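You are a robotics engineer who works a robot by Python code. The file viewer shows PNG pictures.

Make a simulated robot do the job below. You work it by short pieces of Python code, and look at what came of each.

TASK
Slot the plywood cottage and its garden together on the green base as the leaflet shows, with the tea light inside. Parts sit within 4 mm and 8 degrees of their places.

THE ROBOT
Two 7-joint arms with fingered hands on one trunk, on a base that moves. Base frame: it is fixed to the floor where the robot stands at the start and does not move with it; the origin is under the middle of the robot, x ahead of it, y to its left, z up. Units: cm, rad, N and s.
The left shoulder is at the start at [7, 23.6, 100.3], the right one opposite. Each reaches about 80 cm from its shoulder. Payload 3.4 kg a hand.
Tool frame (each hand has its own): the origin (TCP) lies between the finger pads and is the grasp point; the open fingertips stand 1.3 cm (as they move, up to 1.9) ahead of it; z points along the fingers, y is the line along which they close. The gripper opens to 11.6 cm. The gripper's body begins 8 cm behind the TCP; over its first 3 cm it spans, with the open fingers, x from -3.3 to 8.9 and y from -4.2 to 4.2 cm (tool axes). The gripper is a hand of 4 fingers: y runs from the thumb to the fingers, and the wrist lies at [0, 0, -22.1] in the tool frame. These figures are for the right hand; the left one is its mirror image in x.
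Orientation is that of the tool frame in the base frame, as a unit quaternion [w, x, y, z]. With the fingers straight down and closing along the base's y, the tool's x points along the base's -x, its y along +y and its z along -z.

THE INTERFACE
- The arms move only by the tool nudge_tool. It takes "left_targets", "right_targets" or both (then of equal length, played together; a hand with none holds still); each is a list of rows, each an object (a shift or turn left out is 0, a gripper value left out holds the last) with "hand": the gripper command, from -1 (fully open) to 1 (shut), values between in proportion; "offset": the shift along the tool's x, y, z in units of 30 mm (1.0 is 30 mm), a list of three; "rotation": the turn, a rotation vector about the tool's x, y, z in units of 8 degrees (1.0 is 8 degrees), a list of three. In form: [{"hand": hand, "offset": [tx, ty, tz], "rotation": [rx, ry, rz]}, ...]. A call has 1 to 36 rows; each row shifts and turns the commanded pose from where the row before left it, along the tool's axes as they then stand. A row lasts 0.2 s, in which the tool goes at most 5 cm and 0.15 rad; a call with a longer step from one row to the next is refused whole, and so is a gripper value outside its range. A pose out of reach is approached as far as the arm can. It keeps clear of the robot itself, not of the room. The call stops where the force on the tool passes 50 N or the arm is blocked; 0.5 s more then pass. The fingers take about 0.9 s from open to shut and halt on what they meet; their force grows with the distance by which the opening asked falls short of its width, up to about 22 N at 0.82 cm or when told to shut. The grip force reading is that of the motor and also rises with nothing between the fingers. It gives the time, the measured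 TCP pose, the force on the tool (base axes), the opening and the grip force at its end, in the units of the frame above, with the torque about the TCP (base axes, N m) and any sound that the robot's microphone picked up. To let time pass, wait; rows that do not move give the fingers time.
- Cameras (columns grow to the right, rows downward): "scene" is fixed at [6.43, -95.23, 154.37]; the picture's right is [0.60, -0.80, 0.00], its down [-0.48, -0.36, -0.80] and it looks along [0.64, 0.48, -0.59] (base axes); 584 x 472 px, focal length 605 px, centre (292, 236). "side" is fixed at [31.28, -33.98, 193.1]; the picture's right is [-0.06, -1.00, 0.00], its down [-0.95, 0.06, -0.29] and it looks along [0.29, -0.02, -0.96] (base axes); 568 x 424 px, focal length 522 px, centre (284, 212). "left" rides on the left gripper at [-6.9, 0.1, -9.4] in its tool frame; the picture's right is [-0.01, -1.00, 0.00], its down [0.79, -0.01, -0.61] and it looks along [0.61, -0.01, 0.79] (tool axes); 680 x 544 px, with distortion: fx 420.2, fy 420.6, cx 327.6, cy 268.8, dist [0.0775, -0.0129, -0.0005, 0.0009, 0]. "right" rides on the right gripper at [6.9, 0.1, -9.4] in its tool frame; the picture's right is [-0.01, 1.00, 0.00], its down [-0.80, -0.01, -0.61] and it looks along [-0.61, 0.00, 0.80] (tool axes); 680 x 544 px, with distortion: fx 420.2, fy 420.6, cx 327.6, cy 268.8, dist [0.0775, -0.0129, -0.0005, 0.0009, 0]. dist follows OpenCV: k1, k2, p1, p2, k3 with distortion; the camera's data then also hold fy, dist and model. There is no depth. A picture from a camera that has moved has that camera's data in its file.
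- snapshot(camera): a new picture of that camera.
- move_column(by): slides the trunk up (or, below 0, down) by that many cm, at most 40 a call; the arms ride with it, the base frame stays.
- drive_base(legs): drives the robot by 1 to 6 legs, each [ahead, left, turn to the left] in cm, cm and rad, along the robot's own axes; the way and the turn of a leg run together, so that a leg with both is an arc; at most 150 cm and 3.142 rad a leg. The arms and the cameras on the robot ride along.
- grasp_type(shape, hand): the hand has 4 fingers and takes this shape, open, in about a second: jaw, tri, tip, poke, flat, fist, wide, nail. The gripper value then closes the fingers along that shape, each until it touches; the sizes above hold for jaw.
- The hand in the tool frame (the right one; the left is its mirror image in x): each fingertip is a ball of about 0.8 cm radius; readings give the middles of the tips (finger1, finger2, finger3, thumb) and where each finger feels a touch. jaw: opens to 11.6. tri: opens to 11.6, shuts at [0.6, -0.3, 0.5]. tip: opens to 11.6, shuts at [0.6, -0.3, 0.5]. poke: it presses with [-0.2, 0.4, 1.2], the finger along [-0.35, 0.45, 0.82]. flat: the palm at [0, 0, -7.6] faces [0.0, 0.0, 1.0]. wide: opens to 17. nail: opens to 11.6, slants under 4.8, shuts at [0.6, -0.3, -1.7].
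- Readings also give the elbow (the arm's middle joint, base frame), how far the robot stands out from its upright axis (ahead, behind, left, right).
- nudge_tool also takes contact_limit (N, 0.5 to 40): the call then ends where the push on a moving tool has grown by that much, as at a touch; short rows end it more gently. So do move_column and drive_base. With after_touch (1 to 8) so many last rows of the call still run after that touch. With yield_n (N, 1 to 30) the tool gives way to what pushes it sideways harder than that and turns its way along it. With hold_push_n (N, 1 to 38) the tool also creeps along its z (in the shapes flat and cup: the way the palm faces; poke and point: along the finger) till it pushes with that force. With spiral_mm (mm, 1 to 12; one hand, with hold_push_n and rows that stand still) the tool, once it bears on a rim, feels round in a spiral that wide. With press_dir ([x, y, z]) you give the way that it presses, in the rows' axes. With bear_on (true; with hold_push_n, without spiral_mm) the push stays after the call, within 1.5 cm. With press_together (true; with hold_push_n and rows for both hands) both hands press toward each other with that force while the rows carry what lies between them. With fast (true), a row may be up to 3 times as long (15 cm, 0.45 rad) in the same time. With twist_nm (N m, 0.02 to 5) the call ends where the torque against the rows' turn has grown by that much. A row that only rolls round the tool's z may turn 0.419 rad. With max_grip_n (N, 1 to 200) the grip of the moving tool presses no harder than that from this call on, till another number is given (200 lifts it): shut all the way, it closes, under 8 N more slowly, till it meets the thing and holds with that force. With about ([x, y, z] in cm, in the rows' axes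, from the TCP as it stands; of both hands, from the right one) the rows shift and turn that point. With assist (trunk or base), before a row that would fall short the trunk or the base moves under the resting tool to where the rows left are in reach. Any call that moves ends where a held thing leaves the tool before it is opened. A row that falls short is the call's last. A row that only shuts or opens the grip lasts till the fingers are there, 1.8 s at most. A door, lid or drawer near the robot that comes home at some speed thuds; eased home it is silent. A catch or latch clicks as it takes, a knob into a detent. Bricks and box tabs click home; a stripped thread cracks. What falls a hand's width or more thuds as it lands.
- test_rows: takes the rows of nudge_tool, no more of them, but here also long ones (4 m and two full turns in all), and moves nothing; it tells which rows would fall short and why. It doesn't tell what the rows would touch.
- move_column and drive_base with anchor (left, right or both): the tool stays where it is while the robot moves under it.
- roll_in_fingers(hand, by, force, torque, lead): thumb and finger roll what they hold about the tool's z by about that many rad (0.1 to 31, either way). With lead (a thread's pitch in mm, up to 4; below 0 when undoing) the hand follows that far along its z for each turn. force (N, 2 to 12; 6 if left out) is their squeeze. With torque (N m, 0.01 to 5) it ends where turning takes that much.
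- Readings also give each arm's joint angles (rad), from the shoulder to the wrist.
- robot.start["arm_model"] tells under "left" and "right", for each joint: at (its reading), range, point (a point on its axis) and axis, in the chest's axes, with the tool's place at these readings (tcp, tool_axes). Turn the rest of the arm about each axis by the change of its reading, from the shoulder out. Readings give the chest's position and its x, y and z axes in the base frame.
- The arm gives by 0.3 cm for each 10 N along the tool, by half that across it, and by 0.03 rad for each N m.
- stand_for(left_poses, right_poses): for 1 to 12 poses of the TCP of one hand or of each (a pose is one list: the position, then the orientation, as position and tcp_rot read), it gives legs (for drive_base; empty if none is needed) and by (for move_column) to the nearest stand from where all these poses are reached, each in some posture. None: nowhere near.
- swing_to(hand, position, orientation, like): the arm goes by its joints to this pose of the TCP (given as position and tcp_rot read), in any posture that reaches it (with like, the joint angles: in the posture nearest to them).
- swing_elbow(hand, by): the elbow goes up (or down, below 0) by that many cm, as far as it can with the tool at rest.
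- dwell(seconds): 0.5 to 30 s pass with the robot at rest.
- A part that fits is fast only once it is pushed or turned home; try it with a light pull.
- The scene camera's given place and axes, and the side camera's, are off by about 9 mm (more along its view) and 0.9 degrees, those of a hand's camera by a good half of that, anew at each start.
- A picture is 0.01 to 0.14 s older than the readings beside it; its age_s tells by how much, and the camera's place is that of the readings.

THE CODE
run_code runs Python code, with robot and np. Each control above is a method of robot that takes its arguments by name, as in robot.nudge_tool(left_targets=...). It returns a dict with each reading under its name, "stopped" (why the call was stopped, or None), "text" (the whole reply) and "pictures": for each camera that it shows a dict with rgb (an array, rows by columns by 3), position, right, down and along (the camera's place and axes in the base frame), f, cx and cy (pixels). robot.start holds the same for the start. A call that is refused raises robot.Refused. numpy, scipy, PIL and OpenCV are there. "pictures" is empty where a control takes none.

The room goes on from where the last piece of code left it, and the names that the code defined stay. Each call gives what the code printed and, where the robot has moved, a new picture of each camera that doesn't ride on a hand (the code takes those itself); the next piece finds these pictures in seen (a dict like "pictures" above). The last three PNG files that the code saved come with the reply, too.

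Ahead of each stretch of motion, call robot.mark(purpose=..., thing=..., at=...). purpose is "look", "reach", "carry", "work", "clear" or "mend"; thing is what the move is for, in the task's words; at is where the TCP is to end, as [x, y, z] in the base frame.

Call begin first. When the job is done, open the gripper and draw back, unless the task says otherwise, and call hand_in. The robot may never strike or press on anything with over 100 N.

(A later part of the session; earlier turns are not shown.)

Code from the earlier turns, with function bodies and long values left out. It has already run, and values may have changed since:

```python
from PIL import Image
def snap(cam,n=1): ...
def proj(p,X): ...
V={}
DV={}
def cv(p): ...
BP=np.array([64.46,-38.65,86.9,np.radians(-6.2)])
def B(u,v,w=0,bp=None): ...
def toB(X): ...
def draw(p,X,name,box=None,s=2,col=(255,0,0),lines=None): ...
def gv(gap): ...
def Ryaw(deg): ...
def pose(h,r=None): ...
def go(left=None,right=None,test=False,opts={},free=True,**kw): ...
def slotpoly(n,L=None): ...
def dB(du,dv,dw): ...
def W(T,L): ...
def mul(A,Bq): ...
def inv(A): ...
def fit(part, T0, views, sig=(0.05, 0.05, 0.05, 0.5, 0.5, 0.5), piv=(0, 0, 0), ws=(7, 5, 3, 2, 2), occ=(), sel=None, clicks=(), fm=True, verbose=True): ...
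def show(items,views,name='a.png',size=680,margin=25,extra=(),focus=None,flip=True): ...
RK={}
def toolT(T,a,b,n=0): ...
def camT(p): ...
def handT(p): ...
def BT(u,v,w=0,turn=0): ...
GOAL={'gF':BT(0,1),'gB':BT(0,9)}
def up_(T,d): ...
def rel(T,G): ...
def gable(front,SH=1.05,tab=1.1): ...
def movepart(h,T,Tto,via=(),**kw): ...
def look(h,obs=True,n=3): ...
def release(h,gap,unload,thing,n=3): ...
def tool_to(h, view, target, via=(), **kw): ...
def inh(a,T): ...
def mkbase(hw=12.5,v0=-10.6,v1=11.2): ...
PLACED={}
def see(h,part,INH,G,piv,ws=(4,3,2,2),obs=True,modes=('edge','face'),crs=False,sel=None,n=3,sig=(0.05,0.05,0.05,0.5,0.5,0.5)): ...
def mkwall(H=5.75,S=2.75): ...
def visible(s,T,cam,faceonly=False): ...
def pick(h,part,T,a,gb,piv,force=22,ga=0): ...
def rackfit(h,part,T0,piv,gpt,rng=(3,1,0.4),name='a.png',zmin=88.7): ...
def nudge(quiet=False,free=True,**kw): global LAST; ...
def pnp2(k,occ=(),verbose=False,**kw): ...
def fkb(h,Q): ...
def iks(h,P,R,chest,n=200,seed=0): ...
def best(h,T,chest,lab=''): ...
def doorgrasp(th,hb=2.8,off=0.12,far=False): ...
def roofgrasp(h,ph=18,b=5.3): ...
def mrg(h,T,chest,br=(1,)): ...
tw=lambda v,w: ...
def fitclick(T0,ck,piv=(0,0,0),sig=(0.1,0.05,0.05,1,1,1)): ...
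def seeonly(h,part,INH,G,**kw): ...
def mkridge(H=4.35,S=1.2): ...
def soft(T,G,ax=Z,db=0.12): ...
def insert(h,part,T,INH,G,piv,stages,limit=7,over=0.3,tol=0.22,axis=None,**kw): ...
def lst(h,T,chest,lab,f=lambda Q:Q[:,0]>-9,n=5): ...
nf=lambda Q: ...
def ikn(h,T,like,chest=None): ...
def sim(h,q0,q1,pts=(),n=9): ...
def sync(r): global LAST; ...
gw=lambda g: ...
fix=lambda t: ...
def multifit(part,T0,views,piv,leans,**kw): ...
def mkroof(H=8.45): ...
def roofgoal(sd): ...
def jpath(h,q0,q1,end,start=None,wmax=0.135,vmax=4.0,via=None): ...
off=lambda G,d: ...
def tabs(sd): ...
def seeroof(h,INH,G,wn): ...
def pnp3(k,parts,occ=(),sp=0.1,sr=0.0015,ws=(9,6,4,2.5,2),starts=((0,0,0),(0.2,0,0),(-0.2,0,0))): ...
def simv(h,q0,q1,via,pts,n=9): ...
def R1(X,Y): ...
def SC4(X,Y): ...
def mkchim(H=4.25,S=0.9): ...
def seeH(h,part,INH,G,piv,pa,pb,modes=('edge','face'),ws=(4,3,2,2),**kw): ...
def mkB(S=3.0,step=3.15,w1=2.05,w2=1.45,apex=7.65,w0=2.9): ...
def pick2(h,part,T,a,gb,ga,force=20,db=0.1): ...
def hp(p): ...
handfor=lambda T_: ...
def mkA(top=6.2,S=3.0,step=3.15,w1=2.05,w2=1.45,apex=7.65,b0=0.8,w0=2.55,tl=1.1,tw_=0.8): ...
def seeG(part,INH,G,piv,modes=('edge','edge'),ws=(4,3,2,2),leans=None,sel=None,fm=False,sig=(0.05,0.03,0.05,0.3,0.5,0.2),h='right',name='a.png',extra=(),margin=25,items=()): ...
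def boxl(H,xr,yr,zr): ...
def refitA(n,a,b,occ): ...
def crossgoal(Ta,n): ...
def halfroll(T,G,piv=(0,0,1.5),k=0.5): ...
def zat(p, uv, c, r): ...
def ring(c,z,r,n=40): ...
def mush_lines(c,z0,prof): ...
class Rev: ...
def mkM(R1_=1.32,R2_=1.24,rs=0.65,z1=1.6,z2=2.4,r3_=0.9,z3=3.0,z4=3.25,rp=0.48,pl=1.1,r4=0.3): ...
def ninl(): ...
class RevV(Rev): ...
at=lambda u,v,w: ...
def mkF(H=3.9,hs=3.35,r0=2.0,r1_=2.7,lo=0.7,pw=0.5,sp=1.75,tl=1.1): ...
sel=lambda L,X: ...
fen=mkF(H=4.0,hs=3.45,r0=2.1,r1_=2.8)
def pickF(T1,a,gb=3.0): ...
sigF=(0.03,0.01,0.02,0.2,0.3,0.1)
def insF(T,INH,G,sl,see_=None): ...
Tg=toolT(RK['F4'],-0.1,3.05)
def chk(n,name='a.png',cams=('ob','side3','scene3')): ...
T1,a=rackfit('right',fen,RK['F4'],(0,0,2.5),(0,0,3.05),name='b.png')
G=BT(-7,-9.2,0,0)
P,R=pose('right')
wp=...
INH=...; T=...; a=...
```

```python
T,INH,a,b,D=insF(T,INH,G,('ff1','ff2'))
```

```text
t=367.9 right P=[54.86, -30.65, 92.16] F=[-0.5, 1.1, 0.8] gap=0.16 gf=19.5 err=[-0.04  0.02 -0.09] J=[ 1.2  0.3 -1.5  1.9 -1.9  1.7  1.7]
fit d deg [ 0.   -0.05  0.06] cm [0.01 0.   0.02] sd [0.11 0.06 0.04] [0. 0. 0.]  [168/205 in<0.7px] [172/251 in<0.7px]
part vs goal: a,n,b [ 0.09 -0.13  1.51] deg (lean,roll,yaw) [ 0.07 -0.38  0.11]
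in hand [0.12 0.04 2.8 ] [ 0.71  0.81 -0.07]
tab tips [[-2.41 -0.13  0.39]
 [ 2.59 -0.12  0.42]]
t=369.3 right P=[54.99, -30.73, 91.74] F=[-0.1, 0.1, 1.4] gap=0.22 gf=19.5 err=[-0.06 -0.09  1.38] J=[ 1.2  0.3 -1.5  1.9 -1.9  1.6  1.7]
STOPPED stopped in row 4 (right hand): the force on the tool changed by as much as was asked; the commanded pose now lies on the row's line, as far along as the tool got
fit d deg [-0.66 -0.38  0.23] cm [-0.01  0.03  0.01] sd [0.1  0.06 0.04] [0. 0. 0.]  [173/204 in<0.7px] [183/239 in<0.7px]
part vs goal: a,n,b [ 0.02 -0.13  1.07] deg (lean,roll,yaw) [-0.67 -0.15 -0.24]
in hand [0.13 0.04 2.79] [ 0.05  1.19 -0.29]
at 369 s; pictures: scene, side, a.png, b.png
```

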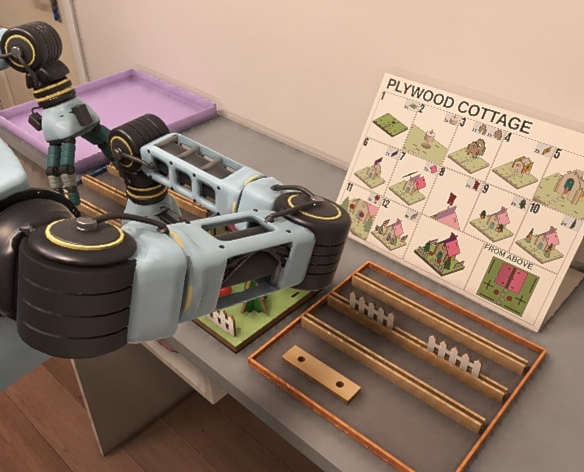

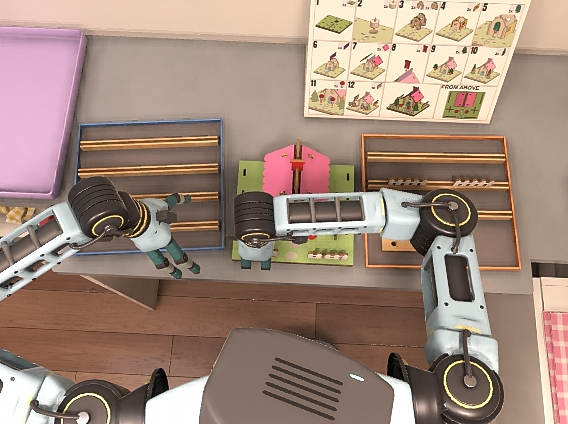

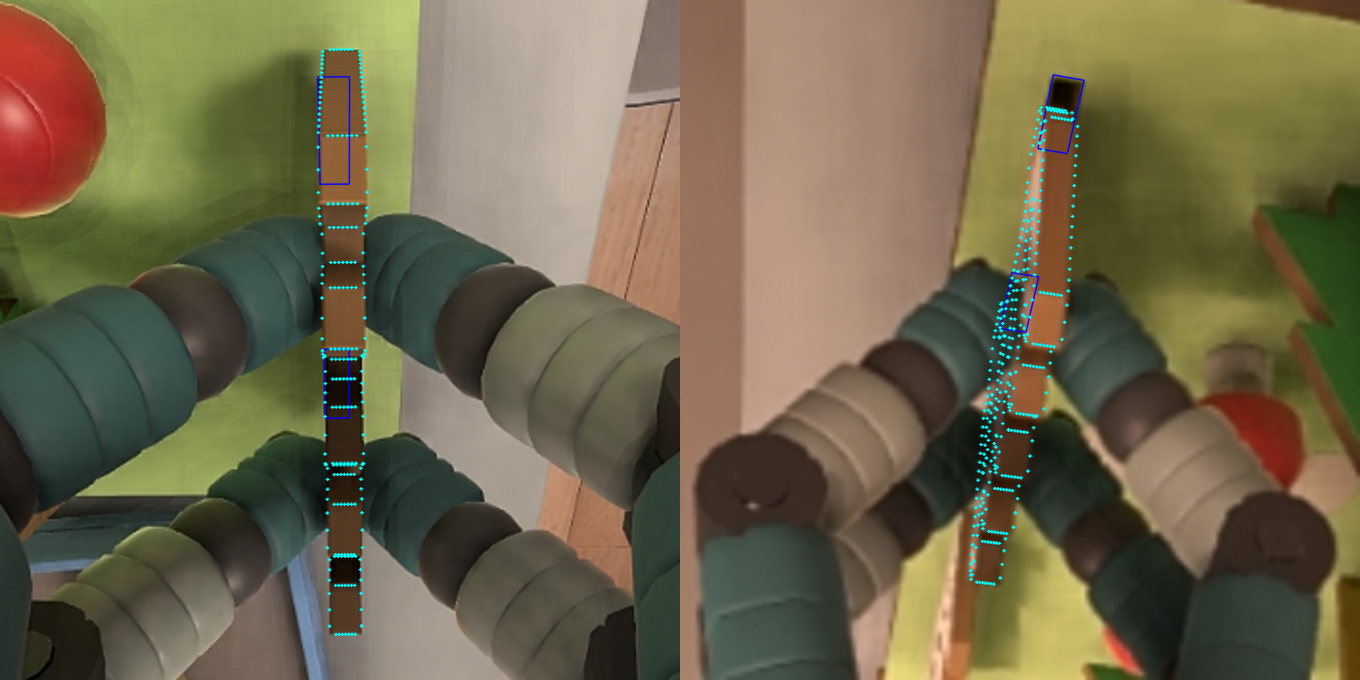

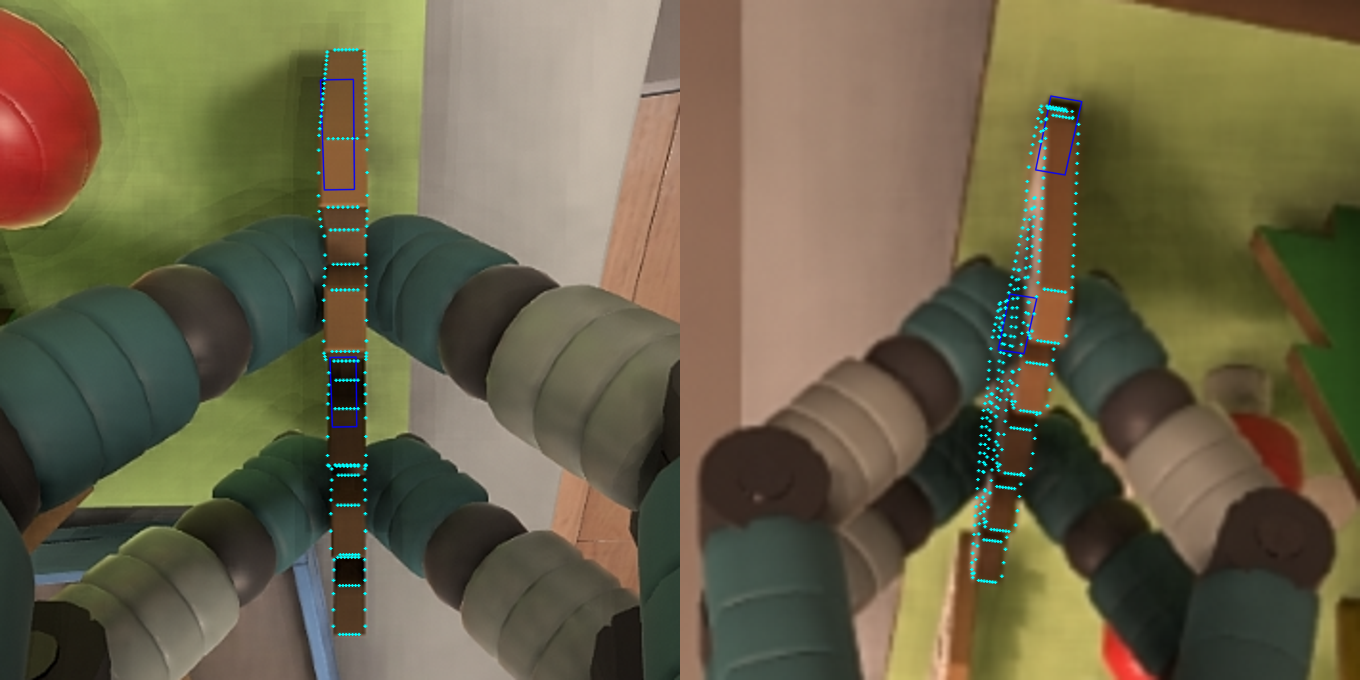

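```python
G2=(G[0],G[1])
r=movepart('right',T,up_(G2,0.6),via=[up_(G2,1.2)],v=1.0,acc=1,blend=0.02,opts=dict(contact_limit=4))
T,INH,a,b,D=seeG(fen,INH,G,(0,0,2.5),sig=sigF,fm=True,extra=[slotpoly('ff1'),slotpoly('ff2')])
```

```text
t=370.6 right P=[55.11, -30.62, 91.28] F=[0.1, -0.6, 0.7] gap=0.22 gf=20.2 err=[ 0.02  0.11 -0.08] J=[ 1.2  0.3 -1.5  1.9 -1.9  1.6  1.7]
fit d deg [ 0.43  0.19 -0.  ] cm [ 0.02 -0.    0.02] sd [0.11 0.07 0.04] [0.   0.   0.01]  [175/206 in<0.7px] [177/234 in<0.7px]
part vs goal: a,n,b [-0.05 -0.01  0.64] deg (lean,roll,yaw) [0.17 0.28 0.31]
in hand [0.13 0.02 2.77] [ 0.48  1.   -0.29]
at 371 s; pictures: scene, side, a.png
```

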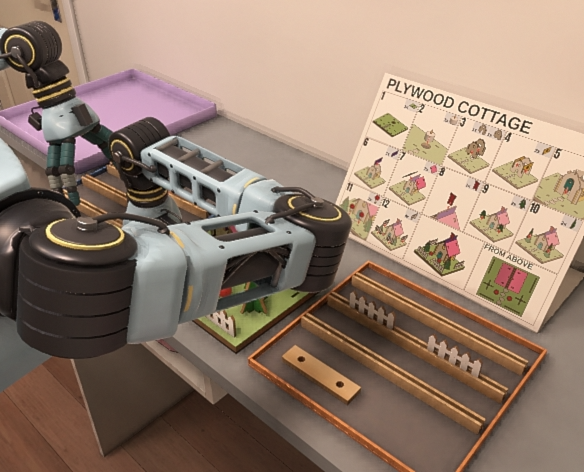

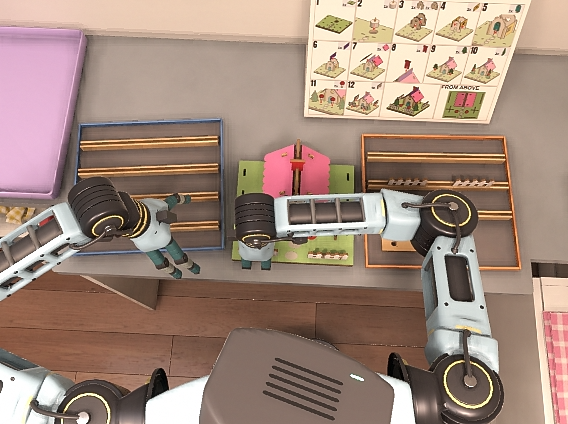

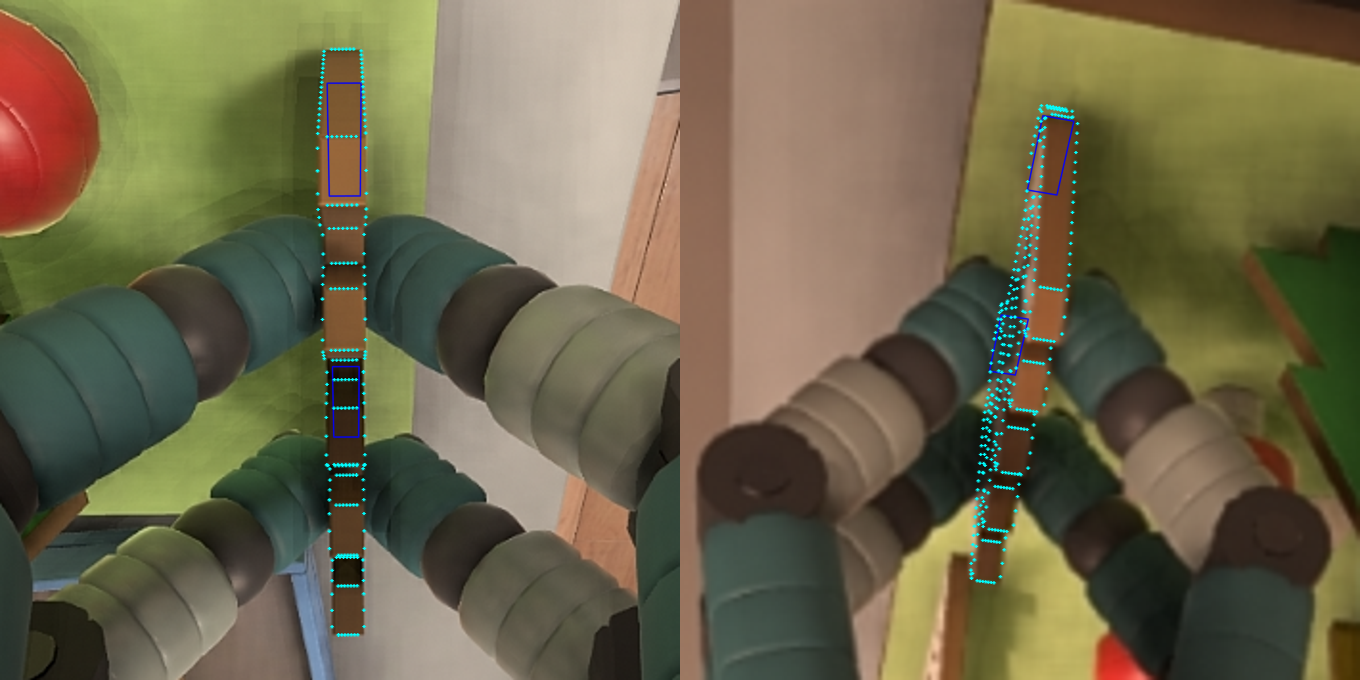

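```python
r=movepart('right',T,up_((np.r_[T[0][:2],G[0][2]],T[1]),-0.3),v=1.6,acc=1,opts=dict(contact_limit=6))
T,INH,a,b,D=seeG(fen,INH,G,(0,0,2.5),sig=sigF,fm=True,extra=[slotpoly('ff1'),slotpoly('ff2')],name=None)
assert abs(D[0][2])<0.12
PLACED['fFL']=(fen,G)
release('right',1.9,0.1,"second fence",n=3)
P,R=pose('right'); Tg=toolT(RK['F1'],-0.1,3.3)
wp=[(P+[0,0,4.2],R),(B(2,-9.2,8.0),R,gv(3.2)),(B(15,-8.8,8.2),R),(Tg[0]+[-1.5,1.5,4.6],Tg[1]),(Tg[0]+[0,0,3.2],Tg[1])]
robot.mark(purpose="reach",thing="third fence",at=list(Tg[0]))
r=go(right=wp)
chk('fFL',cams=('ob','side3'))
T1,a=rackfit('right',fen,RK['F1'],(0,0,2.5),(0,0,3.3),name='b.png'); print(T1[0])
```

```text
t=372.0 right P=[55.06, -30.67, 90.53] F=[-0.6, -1.0, 0.6] gap=0.22 gf=20.1 err=[-0.05  0.02  0.27] J=[ 1.2  0.3 -1.5  1.9 -1.9  1.6  1.7]
STOPPED stopped in row 3 (right hand): the force on the tool changed by as much as was asked; the commanded pose now lies on the row's line, as far along as the tool got
fit d deg [ 0.08 -0.27 -0.12] cm [-0.  0. -0.] sd [0.12 0.08 0.04] [0.01 0.   0.01]  [171/206 in<0.7px] [163/220 in<0.7px]
part vs goal: a,n,b [-0.03 -0.02 -0.02] deg (lean,roll,yaw) [ 0.15 -0.04  0.16]
in hand [0.14 0.02 2.78] [ 0.55  1.26 -0.17]
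t=377.4 right P=[68.43, -63.11, 94.06] F=[0.2, 0.8, 0.1] gap=3.09 gf=0.0 err=[ 0.05 -0.26 -0.03] J=[ 1.2  1.  -1.3  1.7 -1.7  1.6  0.7]
fit d deg [0.94 0.34 0.44] cm [-0.04  0.05 -0.02] sd [0.27 0.19 0.12] [0.02 0.01 0.02]  [230/291 in<0.7px] [236/278 in<0.7px]
part vs goal: a,n,b [-0.04  0.05 -0.02] deg (lean,roll,yaw) [0.94 0.34 0.44]
coarse [ 1.4 -0.5  0.2]
fit d deg [0.2 0.1 0.5] cm [-0.19 -0.01 -0.01] sd [0.29 0.1  0.1 ] [0.01 0.01 0.02]  [197/249 in<0.7px]
grasp in tool [-0.36  0.09  3.2 ] [ 1.34 -0.07 -0.33]
[ 68.64 -62.81  87.62]
at 377 s; pictures: scene, side, a.png, b.png
```

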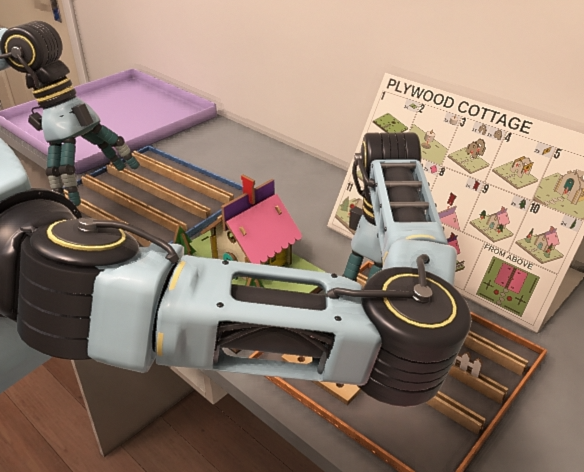

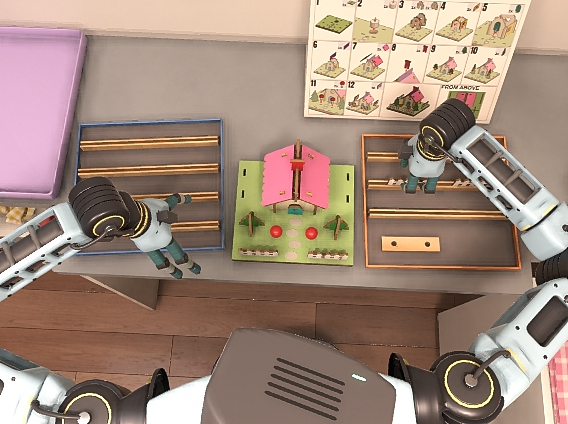

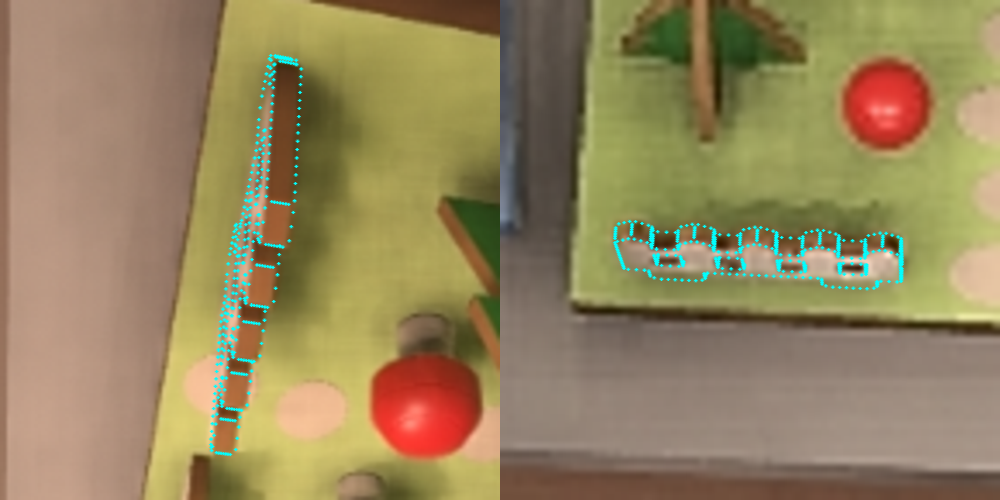

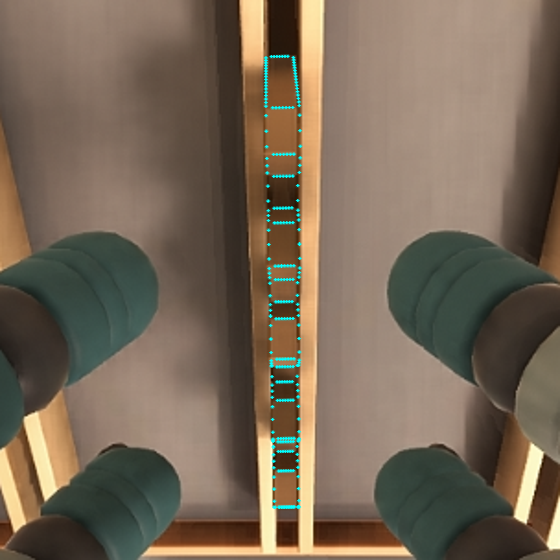

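```python
INH=pickF(T1,a,gb=3.2)
G=BT(11.2,6.3,0,90); GOAL['fSR']=G
P,R=pose('right'); wp=[(P+[0,0,3.8],R),handfor(BT(19,7,4.8,45)),handfor(BT(12.2,6.3,4.0,90)),handfor(up_(G,2.2))]
go(right=wp,test=True)
robot.mark(purpose="carry",thing="third fence",at=list(handfor(G)[0]))
r=go(right=wp)
def see1(INH,name,G_=None,sl=('sfR1','sfR2'),leans=None):
    G_=G if G_ is None else G_
    V['g']=snap('right',4); T=mul(handT(cv('g')),INH); a=pnp2('g',[(fen,T)]); T=mul(handT(a),INH)
    kw=dict(ws=(5,3,2,2),sig=(0.03,0.004,0.02,0.15,0.3,0.05),fm=True,sel=lambda L,X:X[:,2]>BP[2]+0.1)
    T=multifit(fen,T,[(a,'edge')],(0,0,2.5),leans,**kw) if leans else fit(fen,T,[(a,'edge')],piv=(0,0,2.5),**kw)
    D=rel(T,G_); I=inh(a,T)
    if name:
        show([(fen,T)],[a],size=680,margin=25,name=name,extra=[slotpoly(s) for s in sl])
        i2=draw(a,None,None,None,680/544,lines=[(slotpoly(s),(0,0,255)) for s in ('sfR1','sfR2','sfL1','sfL2')]+[(B(np.array([-12.5,12.5,12.5,-12.5,-12.5]),np.array([-10.5,-10.5,11.5,11.5,-10.5]),0*np.ones(5)) if False else np.array([B(u,v,0) for u,v in [(12.5,v_) for v_ in np.linspace(-10.5,11.5,30)]]),(255,0,0))])
        Image.fromarray(np.hstack([np.array(Image.open(name)),i2[:680]])).save(name)
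    return T,I,a,None,D
T,INH,a,b,D=see1(INH,'a.png',leans=[-1.5,0,1.5,3]); print(DV['g']*[1000,1000,1000,10,10,10])
```

```text
t=379.4 right P=[68.48, -62.45, 90.9] F=[-0.1, 0.1, -0.4] gap=3.09 gf=0.1 err=[0.1  0.16 0.1 ] J=[ 1.2  1.  -1.3  1.7 -1.8  1.5  0.7]
grasp point in tool [0.37 0.11 0.11]
fit d deg [-1.06  0.03 -0.15] cm [ 0.01  0.11 -0.14] sd [0.21 0.1  0.05] [0.01 0.   0.02]  [168/227 in<0.7px]
grasp point in tool (refit) [ 0.38 -0.01  0.24]
t=381.1 right P=[68.47, -62.44, 90.88] F=[-0.3, 0.2, 0.5] gap=0.0 gf=19.5 err=[0.07 0.13 0.05] J=[ 1.2  1.  -1.3  1.7 -1.8  1.5  0.7]
  tips [[1.87, 0.66, 0.44], [-1.98, 0.7, 0.4], [-1.91, -0.84, 0.4], [1.86, -0.84, 0.48]]
[[1.84, 0.16, 0.49], [-1.9, 0.19, 0.41], [-1.8, -0.26, 0.42], [1.92, -0.28, 0.44]]
multifit inliers 179 from lean 0
in hand [0.42 0.02 3.3 ] [-1.68 -0.25  0.33]
15 every row is in reach
right fingertips at the last pose, as now bent (base frame): [[69.8, -51.4, 92.9], [66.0, -51.0, 93.0], [66.2, -49.5, 93.1], [69.9, -49.9, 93.0]]
t=384.6 right P=[67.8, -50.59, 93.32] F=[-0.1, 0.9, 0.8] gap=0.0 gf=19.9 err=[-0.29 -0.04 -0.04] J=[ 1.3  0.8 -1.3  1.8 -1.8  1.6 -0.5]
multifit inliers 286 from lean -1.5
part vs goal: a,n,b [-0.35 -0.09  2.3 ] deg (lean,roll,yaw) [ 1.6  -0.1  -0.11]
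in hand [ 0.44 -0.06  3.24] [-0.13 -0.26  0.23]
[-0.75  0.4   0.63 -0.33 -1.46  0.32]
at 385 s; pictures: scene, side, b.png, a.png
```

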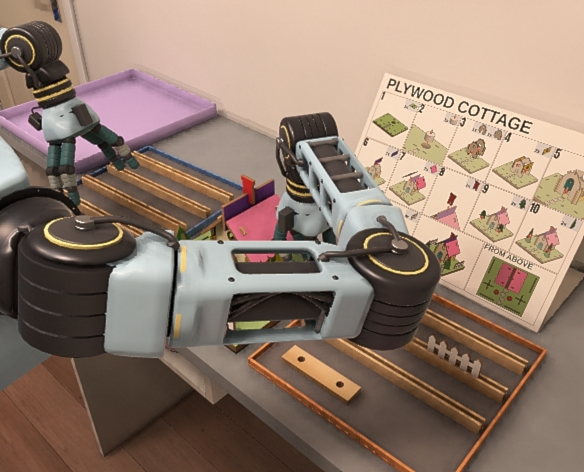

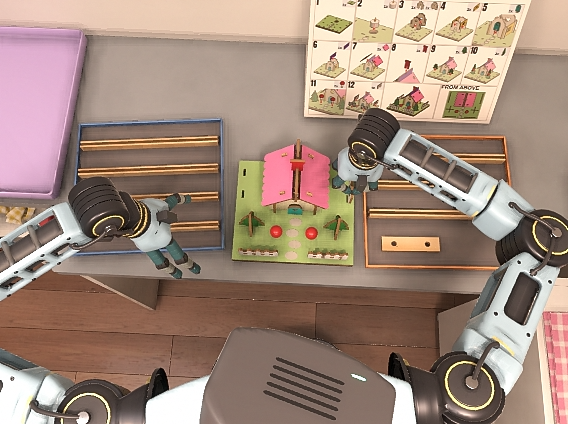

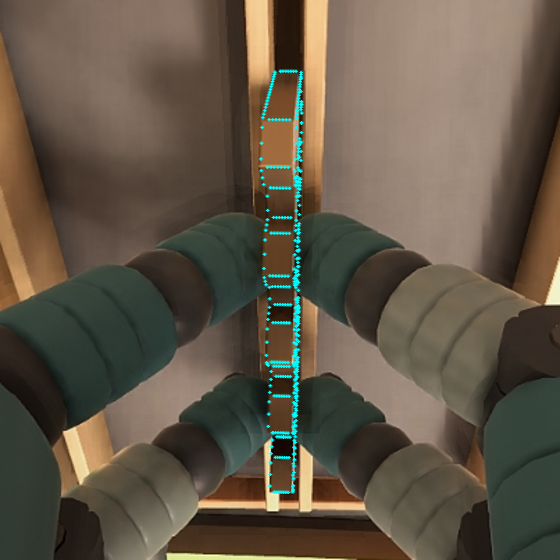

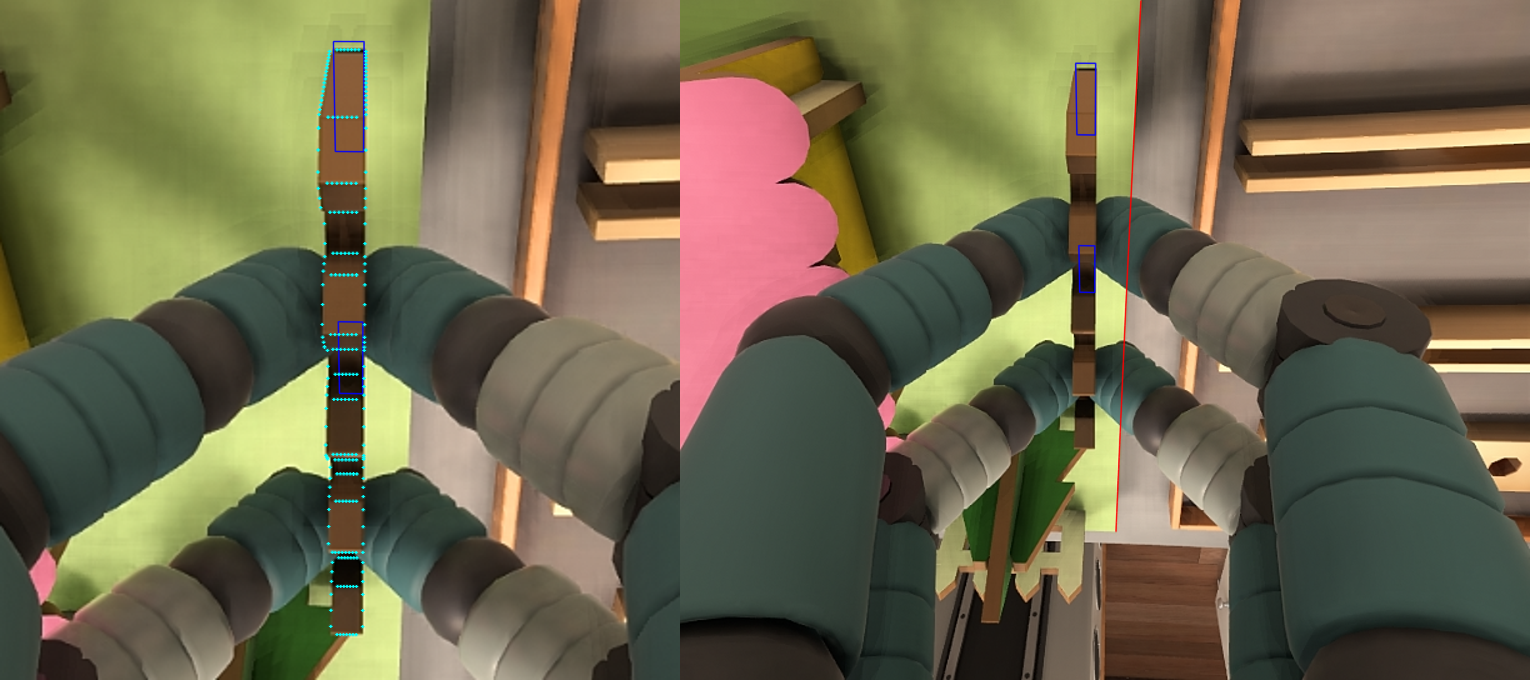

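```python
d2=DV['g'].copy()
a3=pnp3('g',[('rR','face'),('wR','edge'),('gB','edge'),('tBR','edge'),('fFR','edge')],occ=[(fen,T)],ws=(6,4,2.5,2),starts=((0,0,0),(0,-0.15,0),(0.15,-0.15,0),(-0.15,-0.15,0)))
T3=mul(handT(a3),INH); rel(T3,G)
q=proj(a,slotpoly('sfR2')); c=q[:4].mean(0); box=(int(c[0]-40),int(c[1]-50),int(c[0]+40),int(c[1]+0))
Image.fromarray(np.hstack([draw(p_,None,None,box,8,lines=[(slotpoly('sfR2'),(0,0,255))]) for p_ in (a,a3)]+[draw(a,None,None,box,8)])).save('a.png')
show([PLACED['rR'],PLACED['wR'],PLACED['tBR']],[a,a3],size=680,margin=0,name='b.png',focus=[B(12,11,0),B(3,11,5),B(9,-6,7)])
```

```text
g house edges 372/420 d(mrad,mm) [ 0.74  0.52 -1.74  1.11 -2.13  1.04]
part vs goal: a,n,b [-0.21 -0.1   2.37] deg (lean,roll,yaw) [ 1.68 -0.09 -0.24]
at 385 s; pictures: a.png, b.png
```

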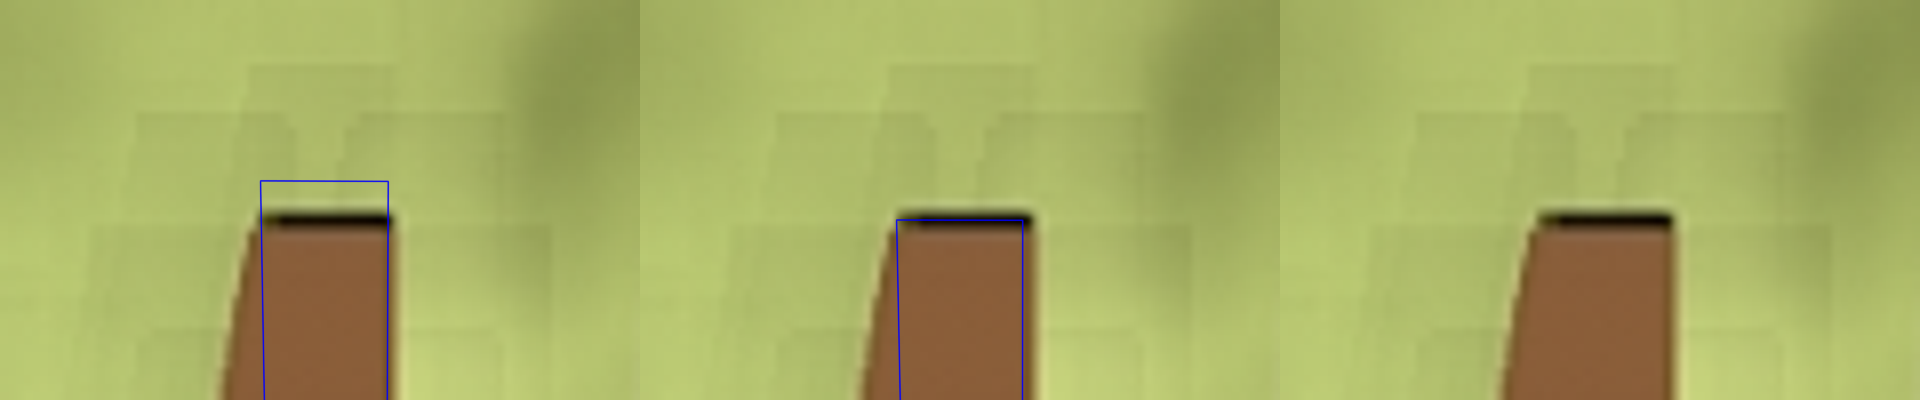

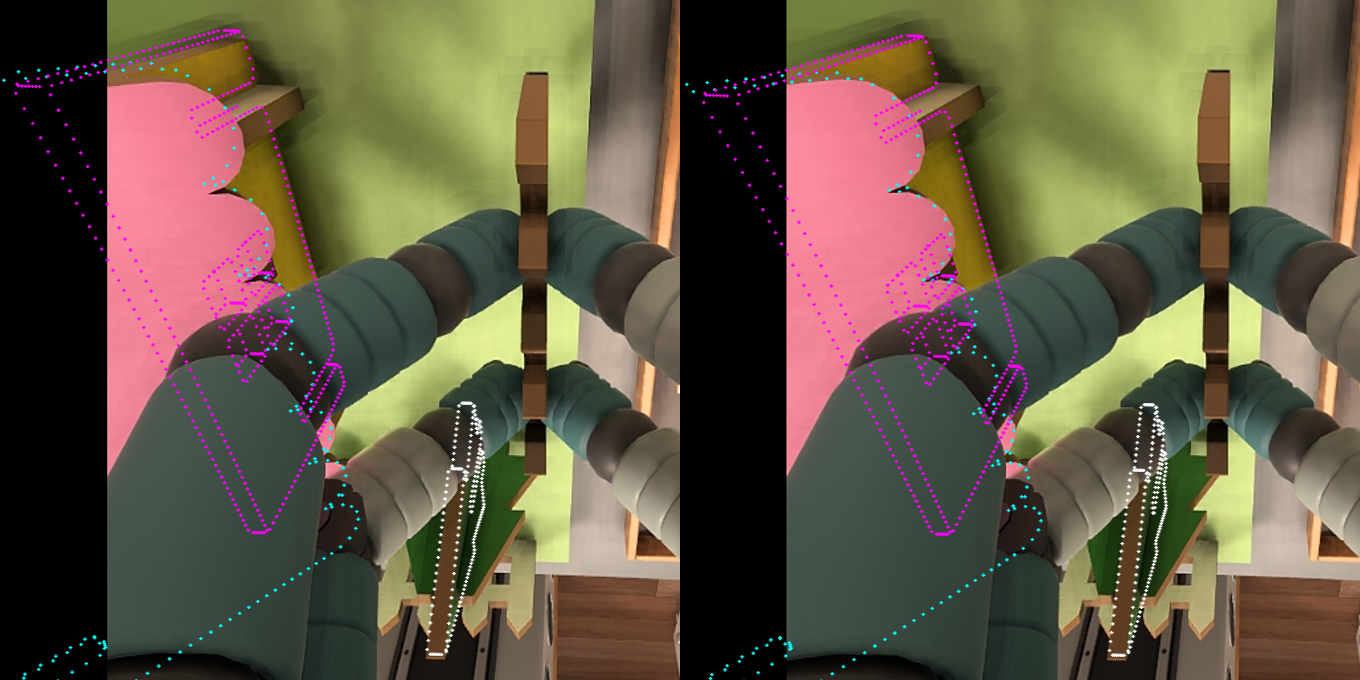

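```python
def see1(INH,name,parts=[('rR','face'),('wR','edge'),('gB','edge'),('tBR','edge'),('fFR','edge')],sl=('sfR1','sfR2'),leans=None):
    V['g']=snap('right',4); T=mul(handT(cv('g')),INH); a2=pnp2('g',[(fen,T)]); print('base-edge fit:',end=' '); rel(mul(handT(a2),INH),G)
    a=pnp3('g',parts,occ=[(fen,T)],ws=(6,4,2.5,2),starts=((0,0,0),(0,-0.15,0),(0.15,0,0),(-0.15,0,0))); T=mul(handT(a),INH)
    kw=dict(ws=(5,3,2,2),sig=(0.03,0.004,0.02,0.15,0.3,0.05),fm=True,sel=lambda L,X:X[:,2]>BP[2]+0.1)
    T=multifit(fen,T,[(a,'edge')],(0,0,2.5),leans,**kw) if leans else fit(fen,T,[(a,'edge')],piv=(0,0,2.5),**kw)
    D=rel(T,G); I=inh(a,T)
    if name: show([(fen,T)],[a,a2],size=680,margin=25,name=name,extra=[slotpoly(s) for s in sl]+[np.array([B(np.sign(toB(G[0]).ravel()[0])*12.5,v_,0) for v_ in np.linspace(-10.5,11.5,30)])])
    return T,I,a,a2,D
T=(W(T3,(0,0.03,0)),T3[1]); G2=soft(T,G,db=0.08)
r=movepart('right',T,up_(G2,1.3),via=[up_(G2,1.8)],v=2.5,acc=1,blend=0.1,opts=dict(contact_limit=3))
T,INH,a,a2,D=see1(INH,'a.png')
```

```text
t=385.7 right P=[68.09, -50.39, 92.47] F=[0.2, 0.2, -0.7] gap=0.0 gf=20.2 err=[-0.06  0.04  0.18] J=[ 1.3  0.7 -1.4  1.7 -1.8  1.6 -0.5]
base-edge fit: part vs goal: a,n,b [-0.03  0.05  1.35] deg (lean,roll,yaw) [-0.25  0.06  0.41]
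g house edges 331/389 d(mrad,mm) [ 0.87  0.92 -2.51  0.87 -1.55 -0.15]
fit d deg [0.   0.39 0.03] cm [-0.04 -0.01 -0.04] sd [0.14 0.07 0.05] [0.01 0.   0.01]  [172/201 in<0.7px]
part vs goal: a,n,b [-0.01  0.05  1.32] deg (lean,roll,yaw) [-0.18  0.53  0.36]
in hand [ 0.38 -0.06  3.28] [-0.13 -0.65  0.2 ]
at 386 s; pictures: scene, side, a.png
```

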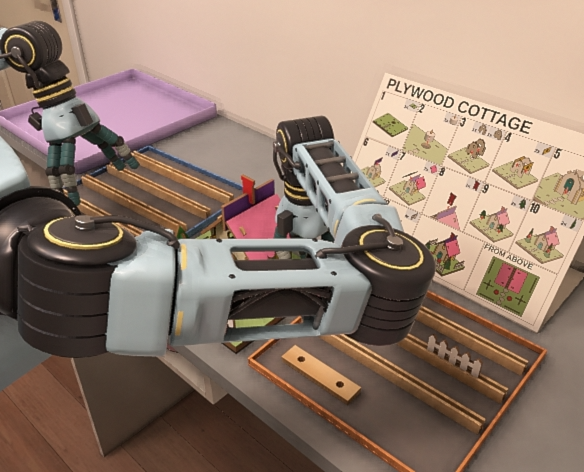

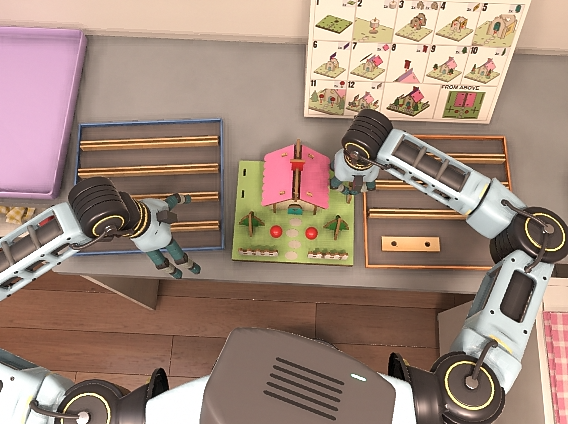

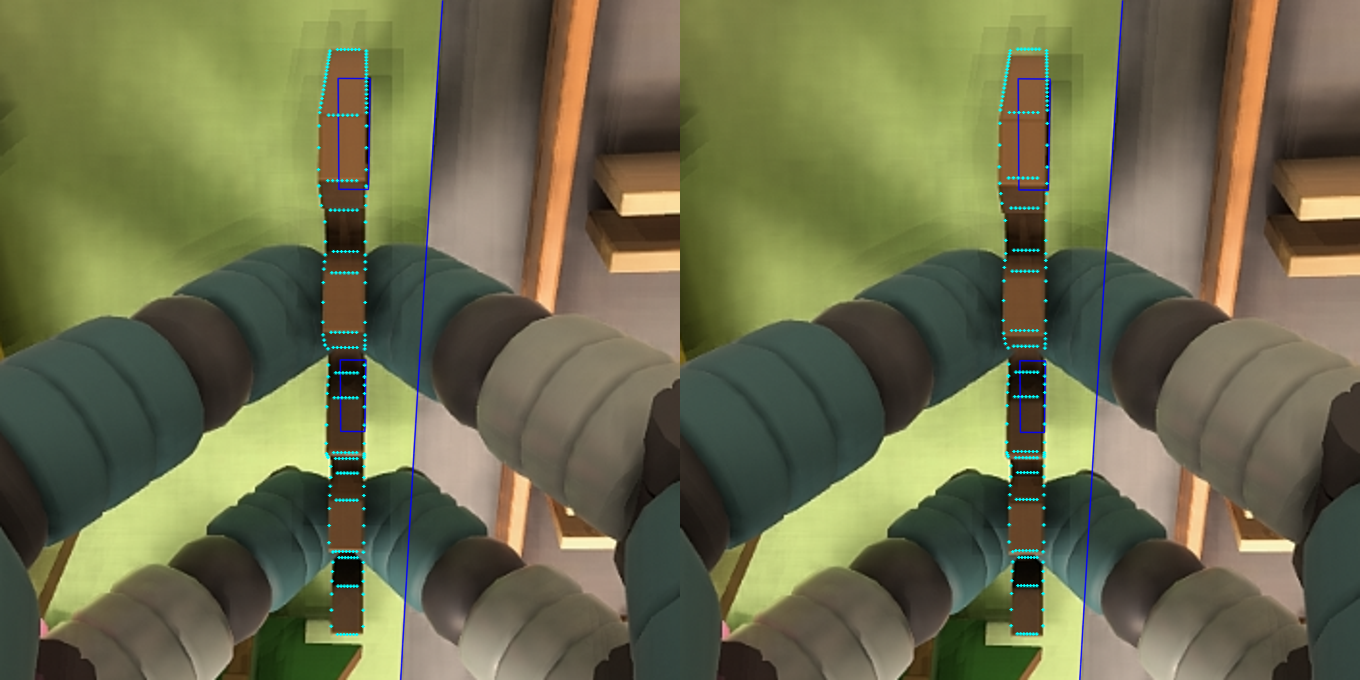

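```python
Tm=halfroll((W(T,(0,0.02,0)),T[1]),G,piv=(0,0,0))
r=movepart('right',Tm,up_(G,-0.3),via=[up_(G,1.18)],v=1.4,acc=1,blend=0.05,opts=dict(contact_limit=5))
T,INH,a,a2,D=see1(INH,'a.png')
```

```text
t=387.7 right P=[68.11, -50.27, 91.11] F=[-0.6, -0.4, 3.3] gap=0.01 gf=20.1 err=[-0.03  0.12  0.43] J=[ 1.2  0.7 -1.4  1.7 -1.8  1.6 -0.5]
STOPPED stopped in row 6 (right hand): the force on the tool changed by as much as was asked; the commanded pose now lies on the row's line, as far along as the tool got
base-edge fit: part vs goal: a,n,b [-0.04  0.03 -0.02] deg (lean,roll,yaw) [ 0.03  0.05 -0.04]
g house edges 284/337 d(mrad,mm) [ 0.91 -0.23 -0.21  0.84 -0.78 -0.43]
fit d deg [-0.21 -0.24 -0.03] cm [ 0.01 -0.01  0.03] sd [0.13 0.13 0.05] [0.01 0.   0.01]  [181/207 in<0.7px]
part vs goal: a,n,b [0.03 0.03 0.03] deg (lean,roll,yaw) [-0.1  -0.16 -0.15]
in hand [ 0.41 -0.04  3.25] [-0.33 -0.41  0.23]
at 388 s; pictures: scene, side, a.png
```

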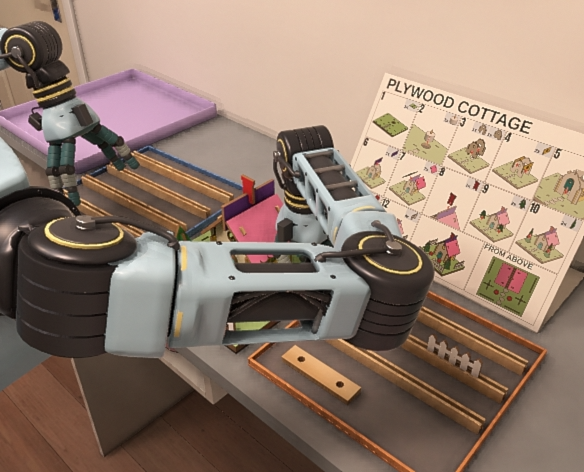

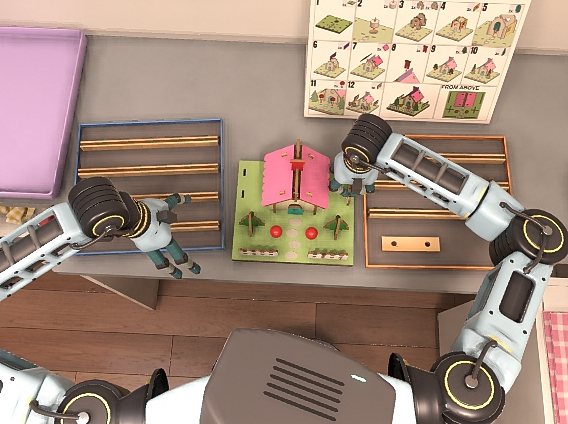

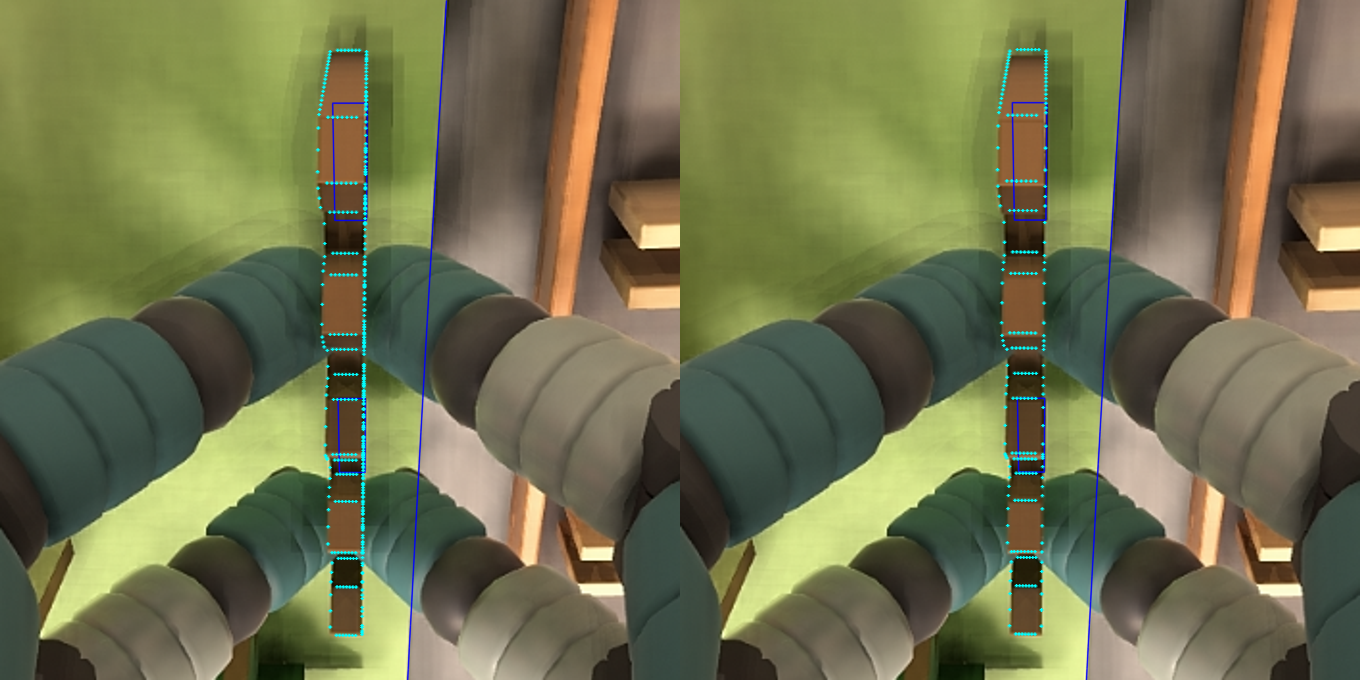

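```python
PLACED['fSR']=(fen,G)
r=release('right',1.5,0.1,"third fence",n=3); print(r['right_force'],r['right_fingertips'],r.get('right_touch'))
P,R=pose('right'); Tg=toolT(RK['F2'],-0.1,3.3)
wp=[(P+[0,0,3.6],R),(P+dB(4,0,4.6),R),(P+dB(12,0,4.8),Ryaw(225),gv(3.2)),(Tg[0]+[0,1.5,4.2],Tg[1]),(Tg[0]+[0,0,3.2],Tg[1])]
robot.mark(purpose="reach",thing="fourth fence",at=list(Tg[0]))
r=go(right=wp)
chk('fSR',cams=('side3','scene3'))
T1,a=rackfit('right',fen,RK['F2'],(0,0,2.5),(0,0,3.3),name='b.png'); print(T1[0])
```

```text
[-0.9, -0.3, 0.2] [[1.92, 1.58, 0.42], [-1.88, 1.42, 0.42], [-1.9, -1.53, 0.53], [1.85, -1.48, 0.51]] None
t=392.9 right P=[67.6, -76.78, 94.29] F=[0.1, -0.2, -0.6] gap=3.24 gf=0.1 err=[0.16 0.03 0.15] J=[ 1.2  1.3 -1.2  1.5 -1.7  1.6  0.3]
fit d deg [-0.12 -0.28  0.09] cm [ 0.   -0.01  0.03] sd [0.66 0.4  0.35] [0.03 0.03 0.04]  [177/215 in<0.7px] [296/404 in<0.7px]
part vs goal: a,n,b [ 0.   -0.01  0.03] deg (lean,roll,yaw) [-0.12 -0.28  0.09]
coarse [-0.6  -1.    0.08]
fit d deg [-0.11  0.03  0.31] cm [ 0.   -0.01 -0.18] sd [0.31 0.11 0.07] [0.01 0.01 0.02]  [202/247 in<0.7px]
grasp in tool [0.16 0.13 3.47] [-0.55  0.27  0.62]
[ 67.42 -76.86  87.43]
at 393 s; pictures: scene, side, a.png, b.png
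```

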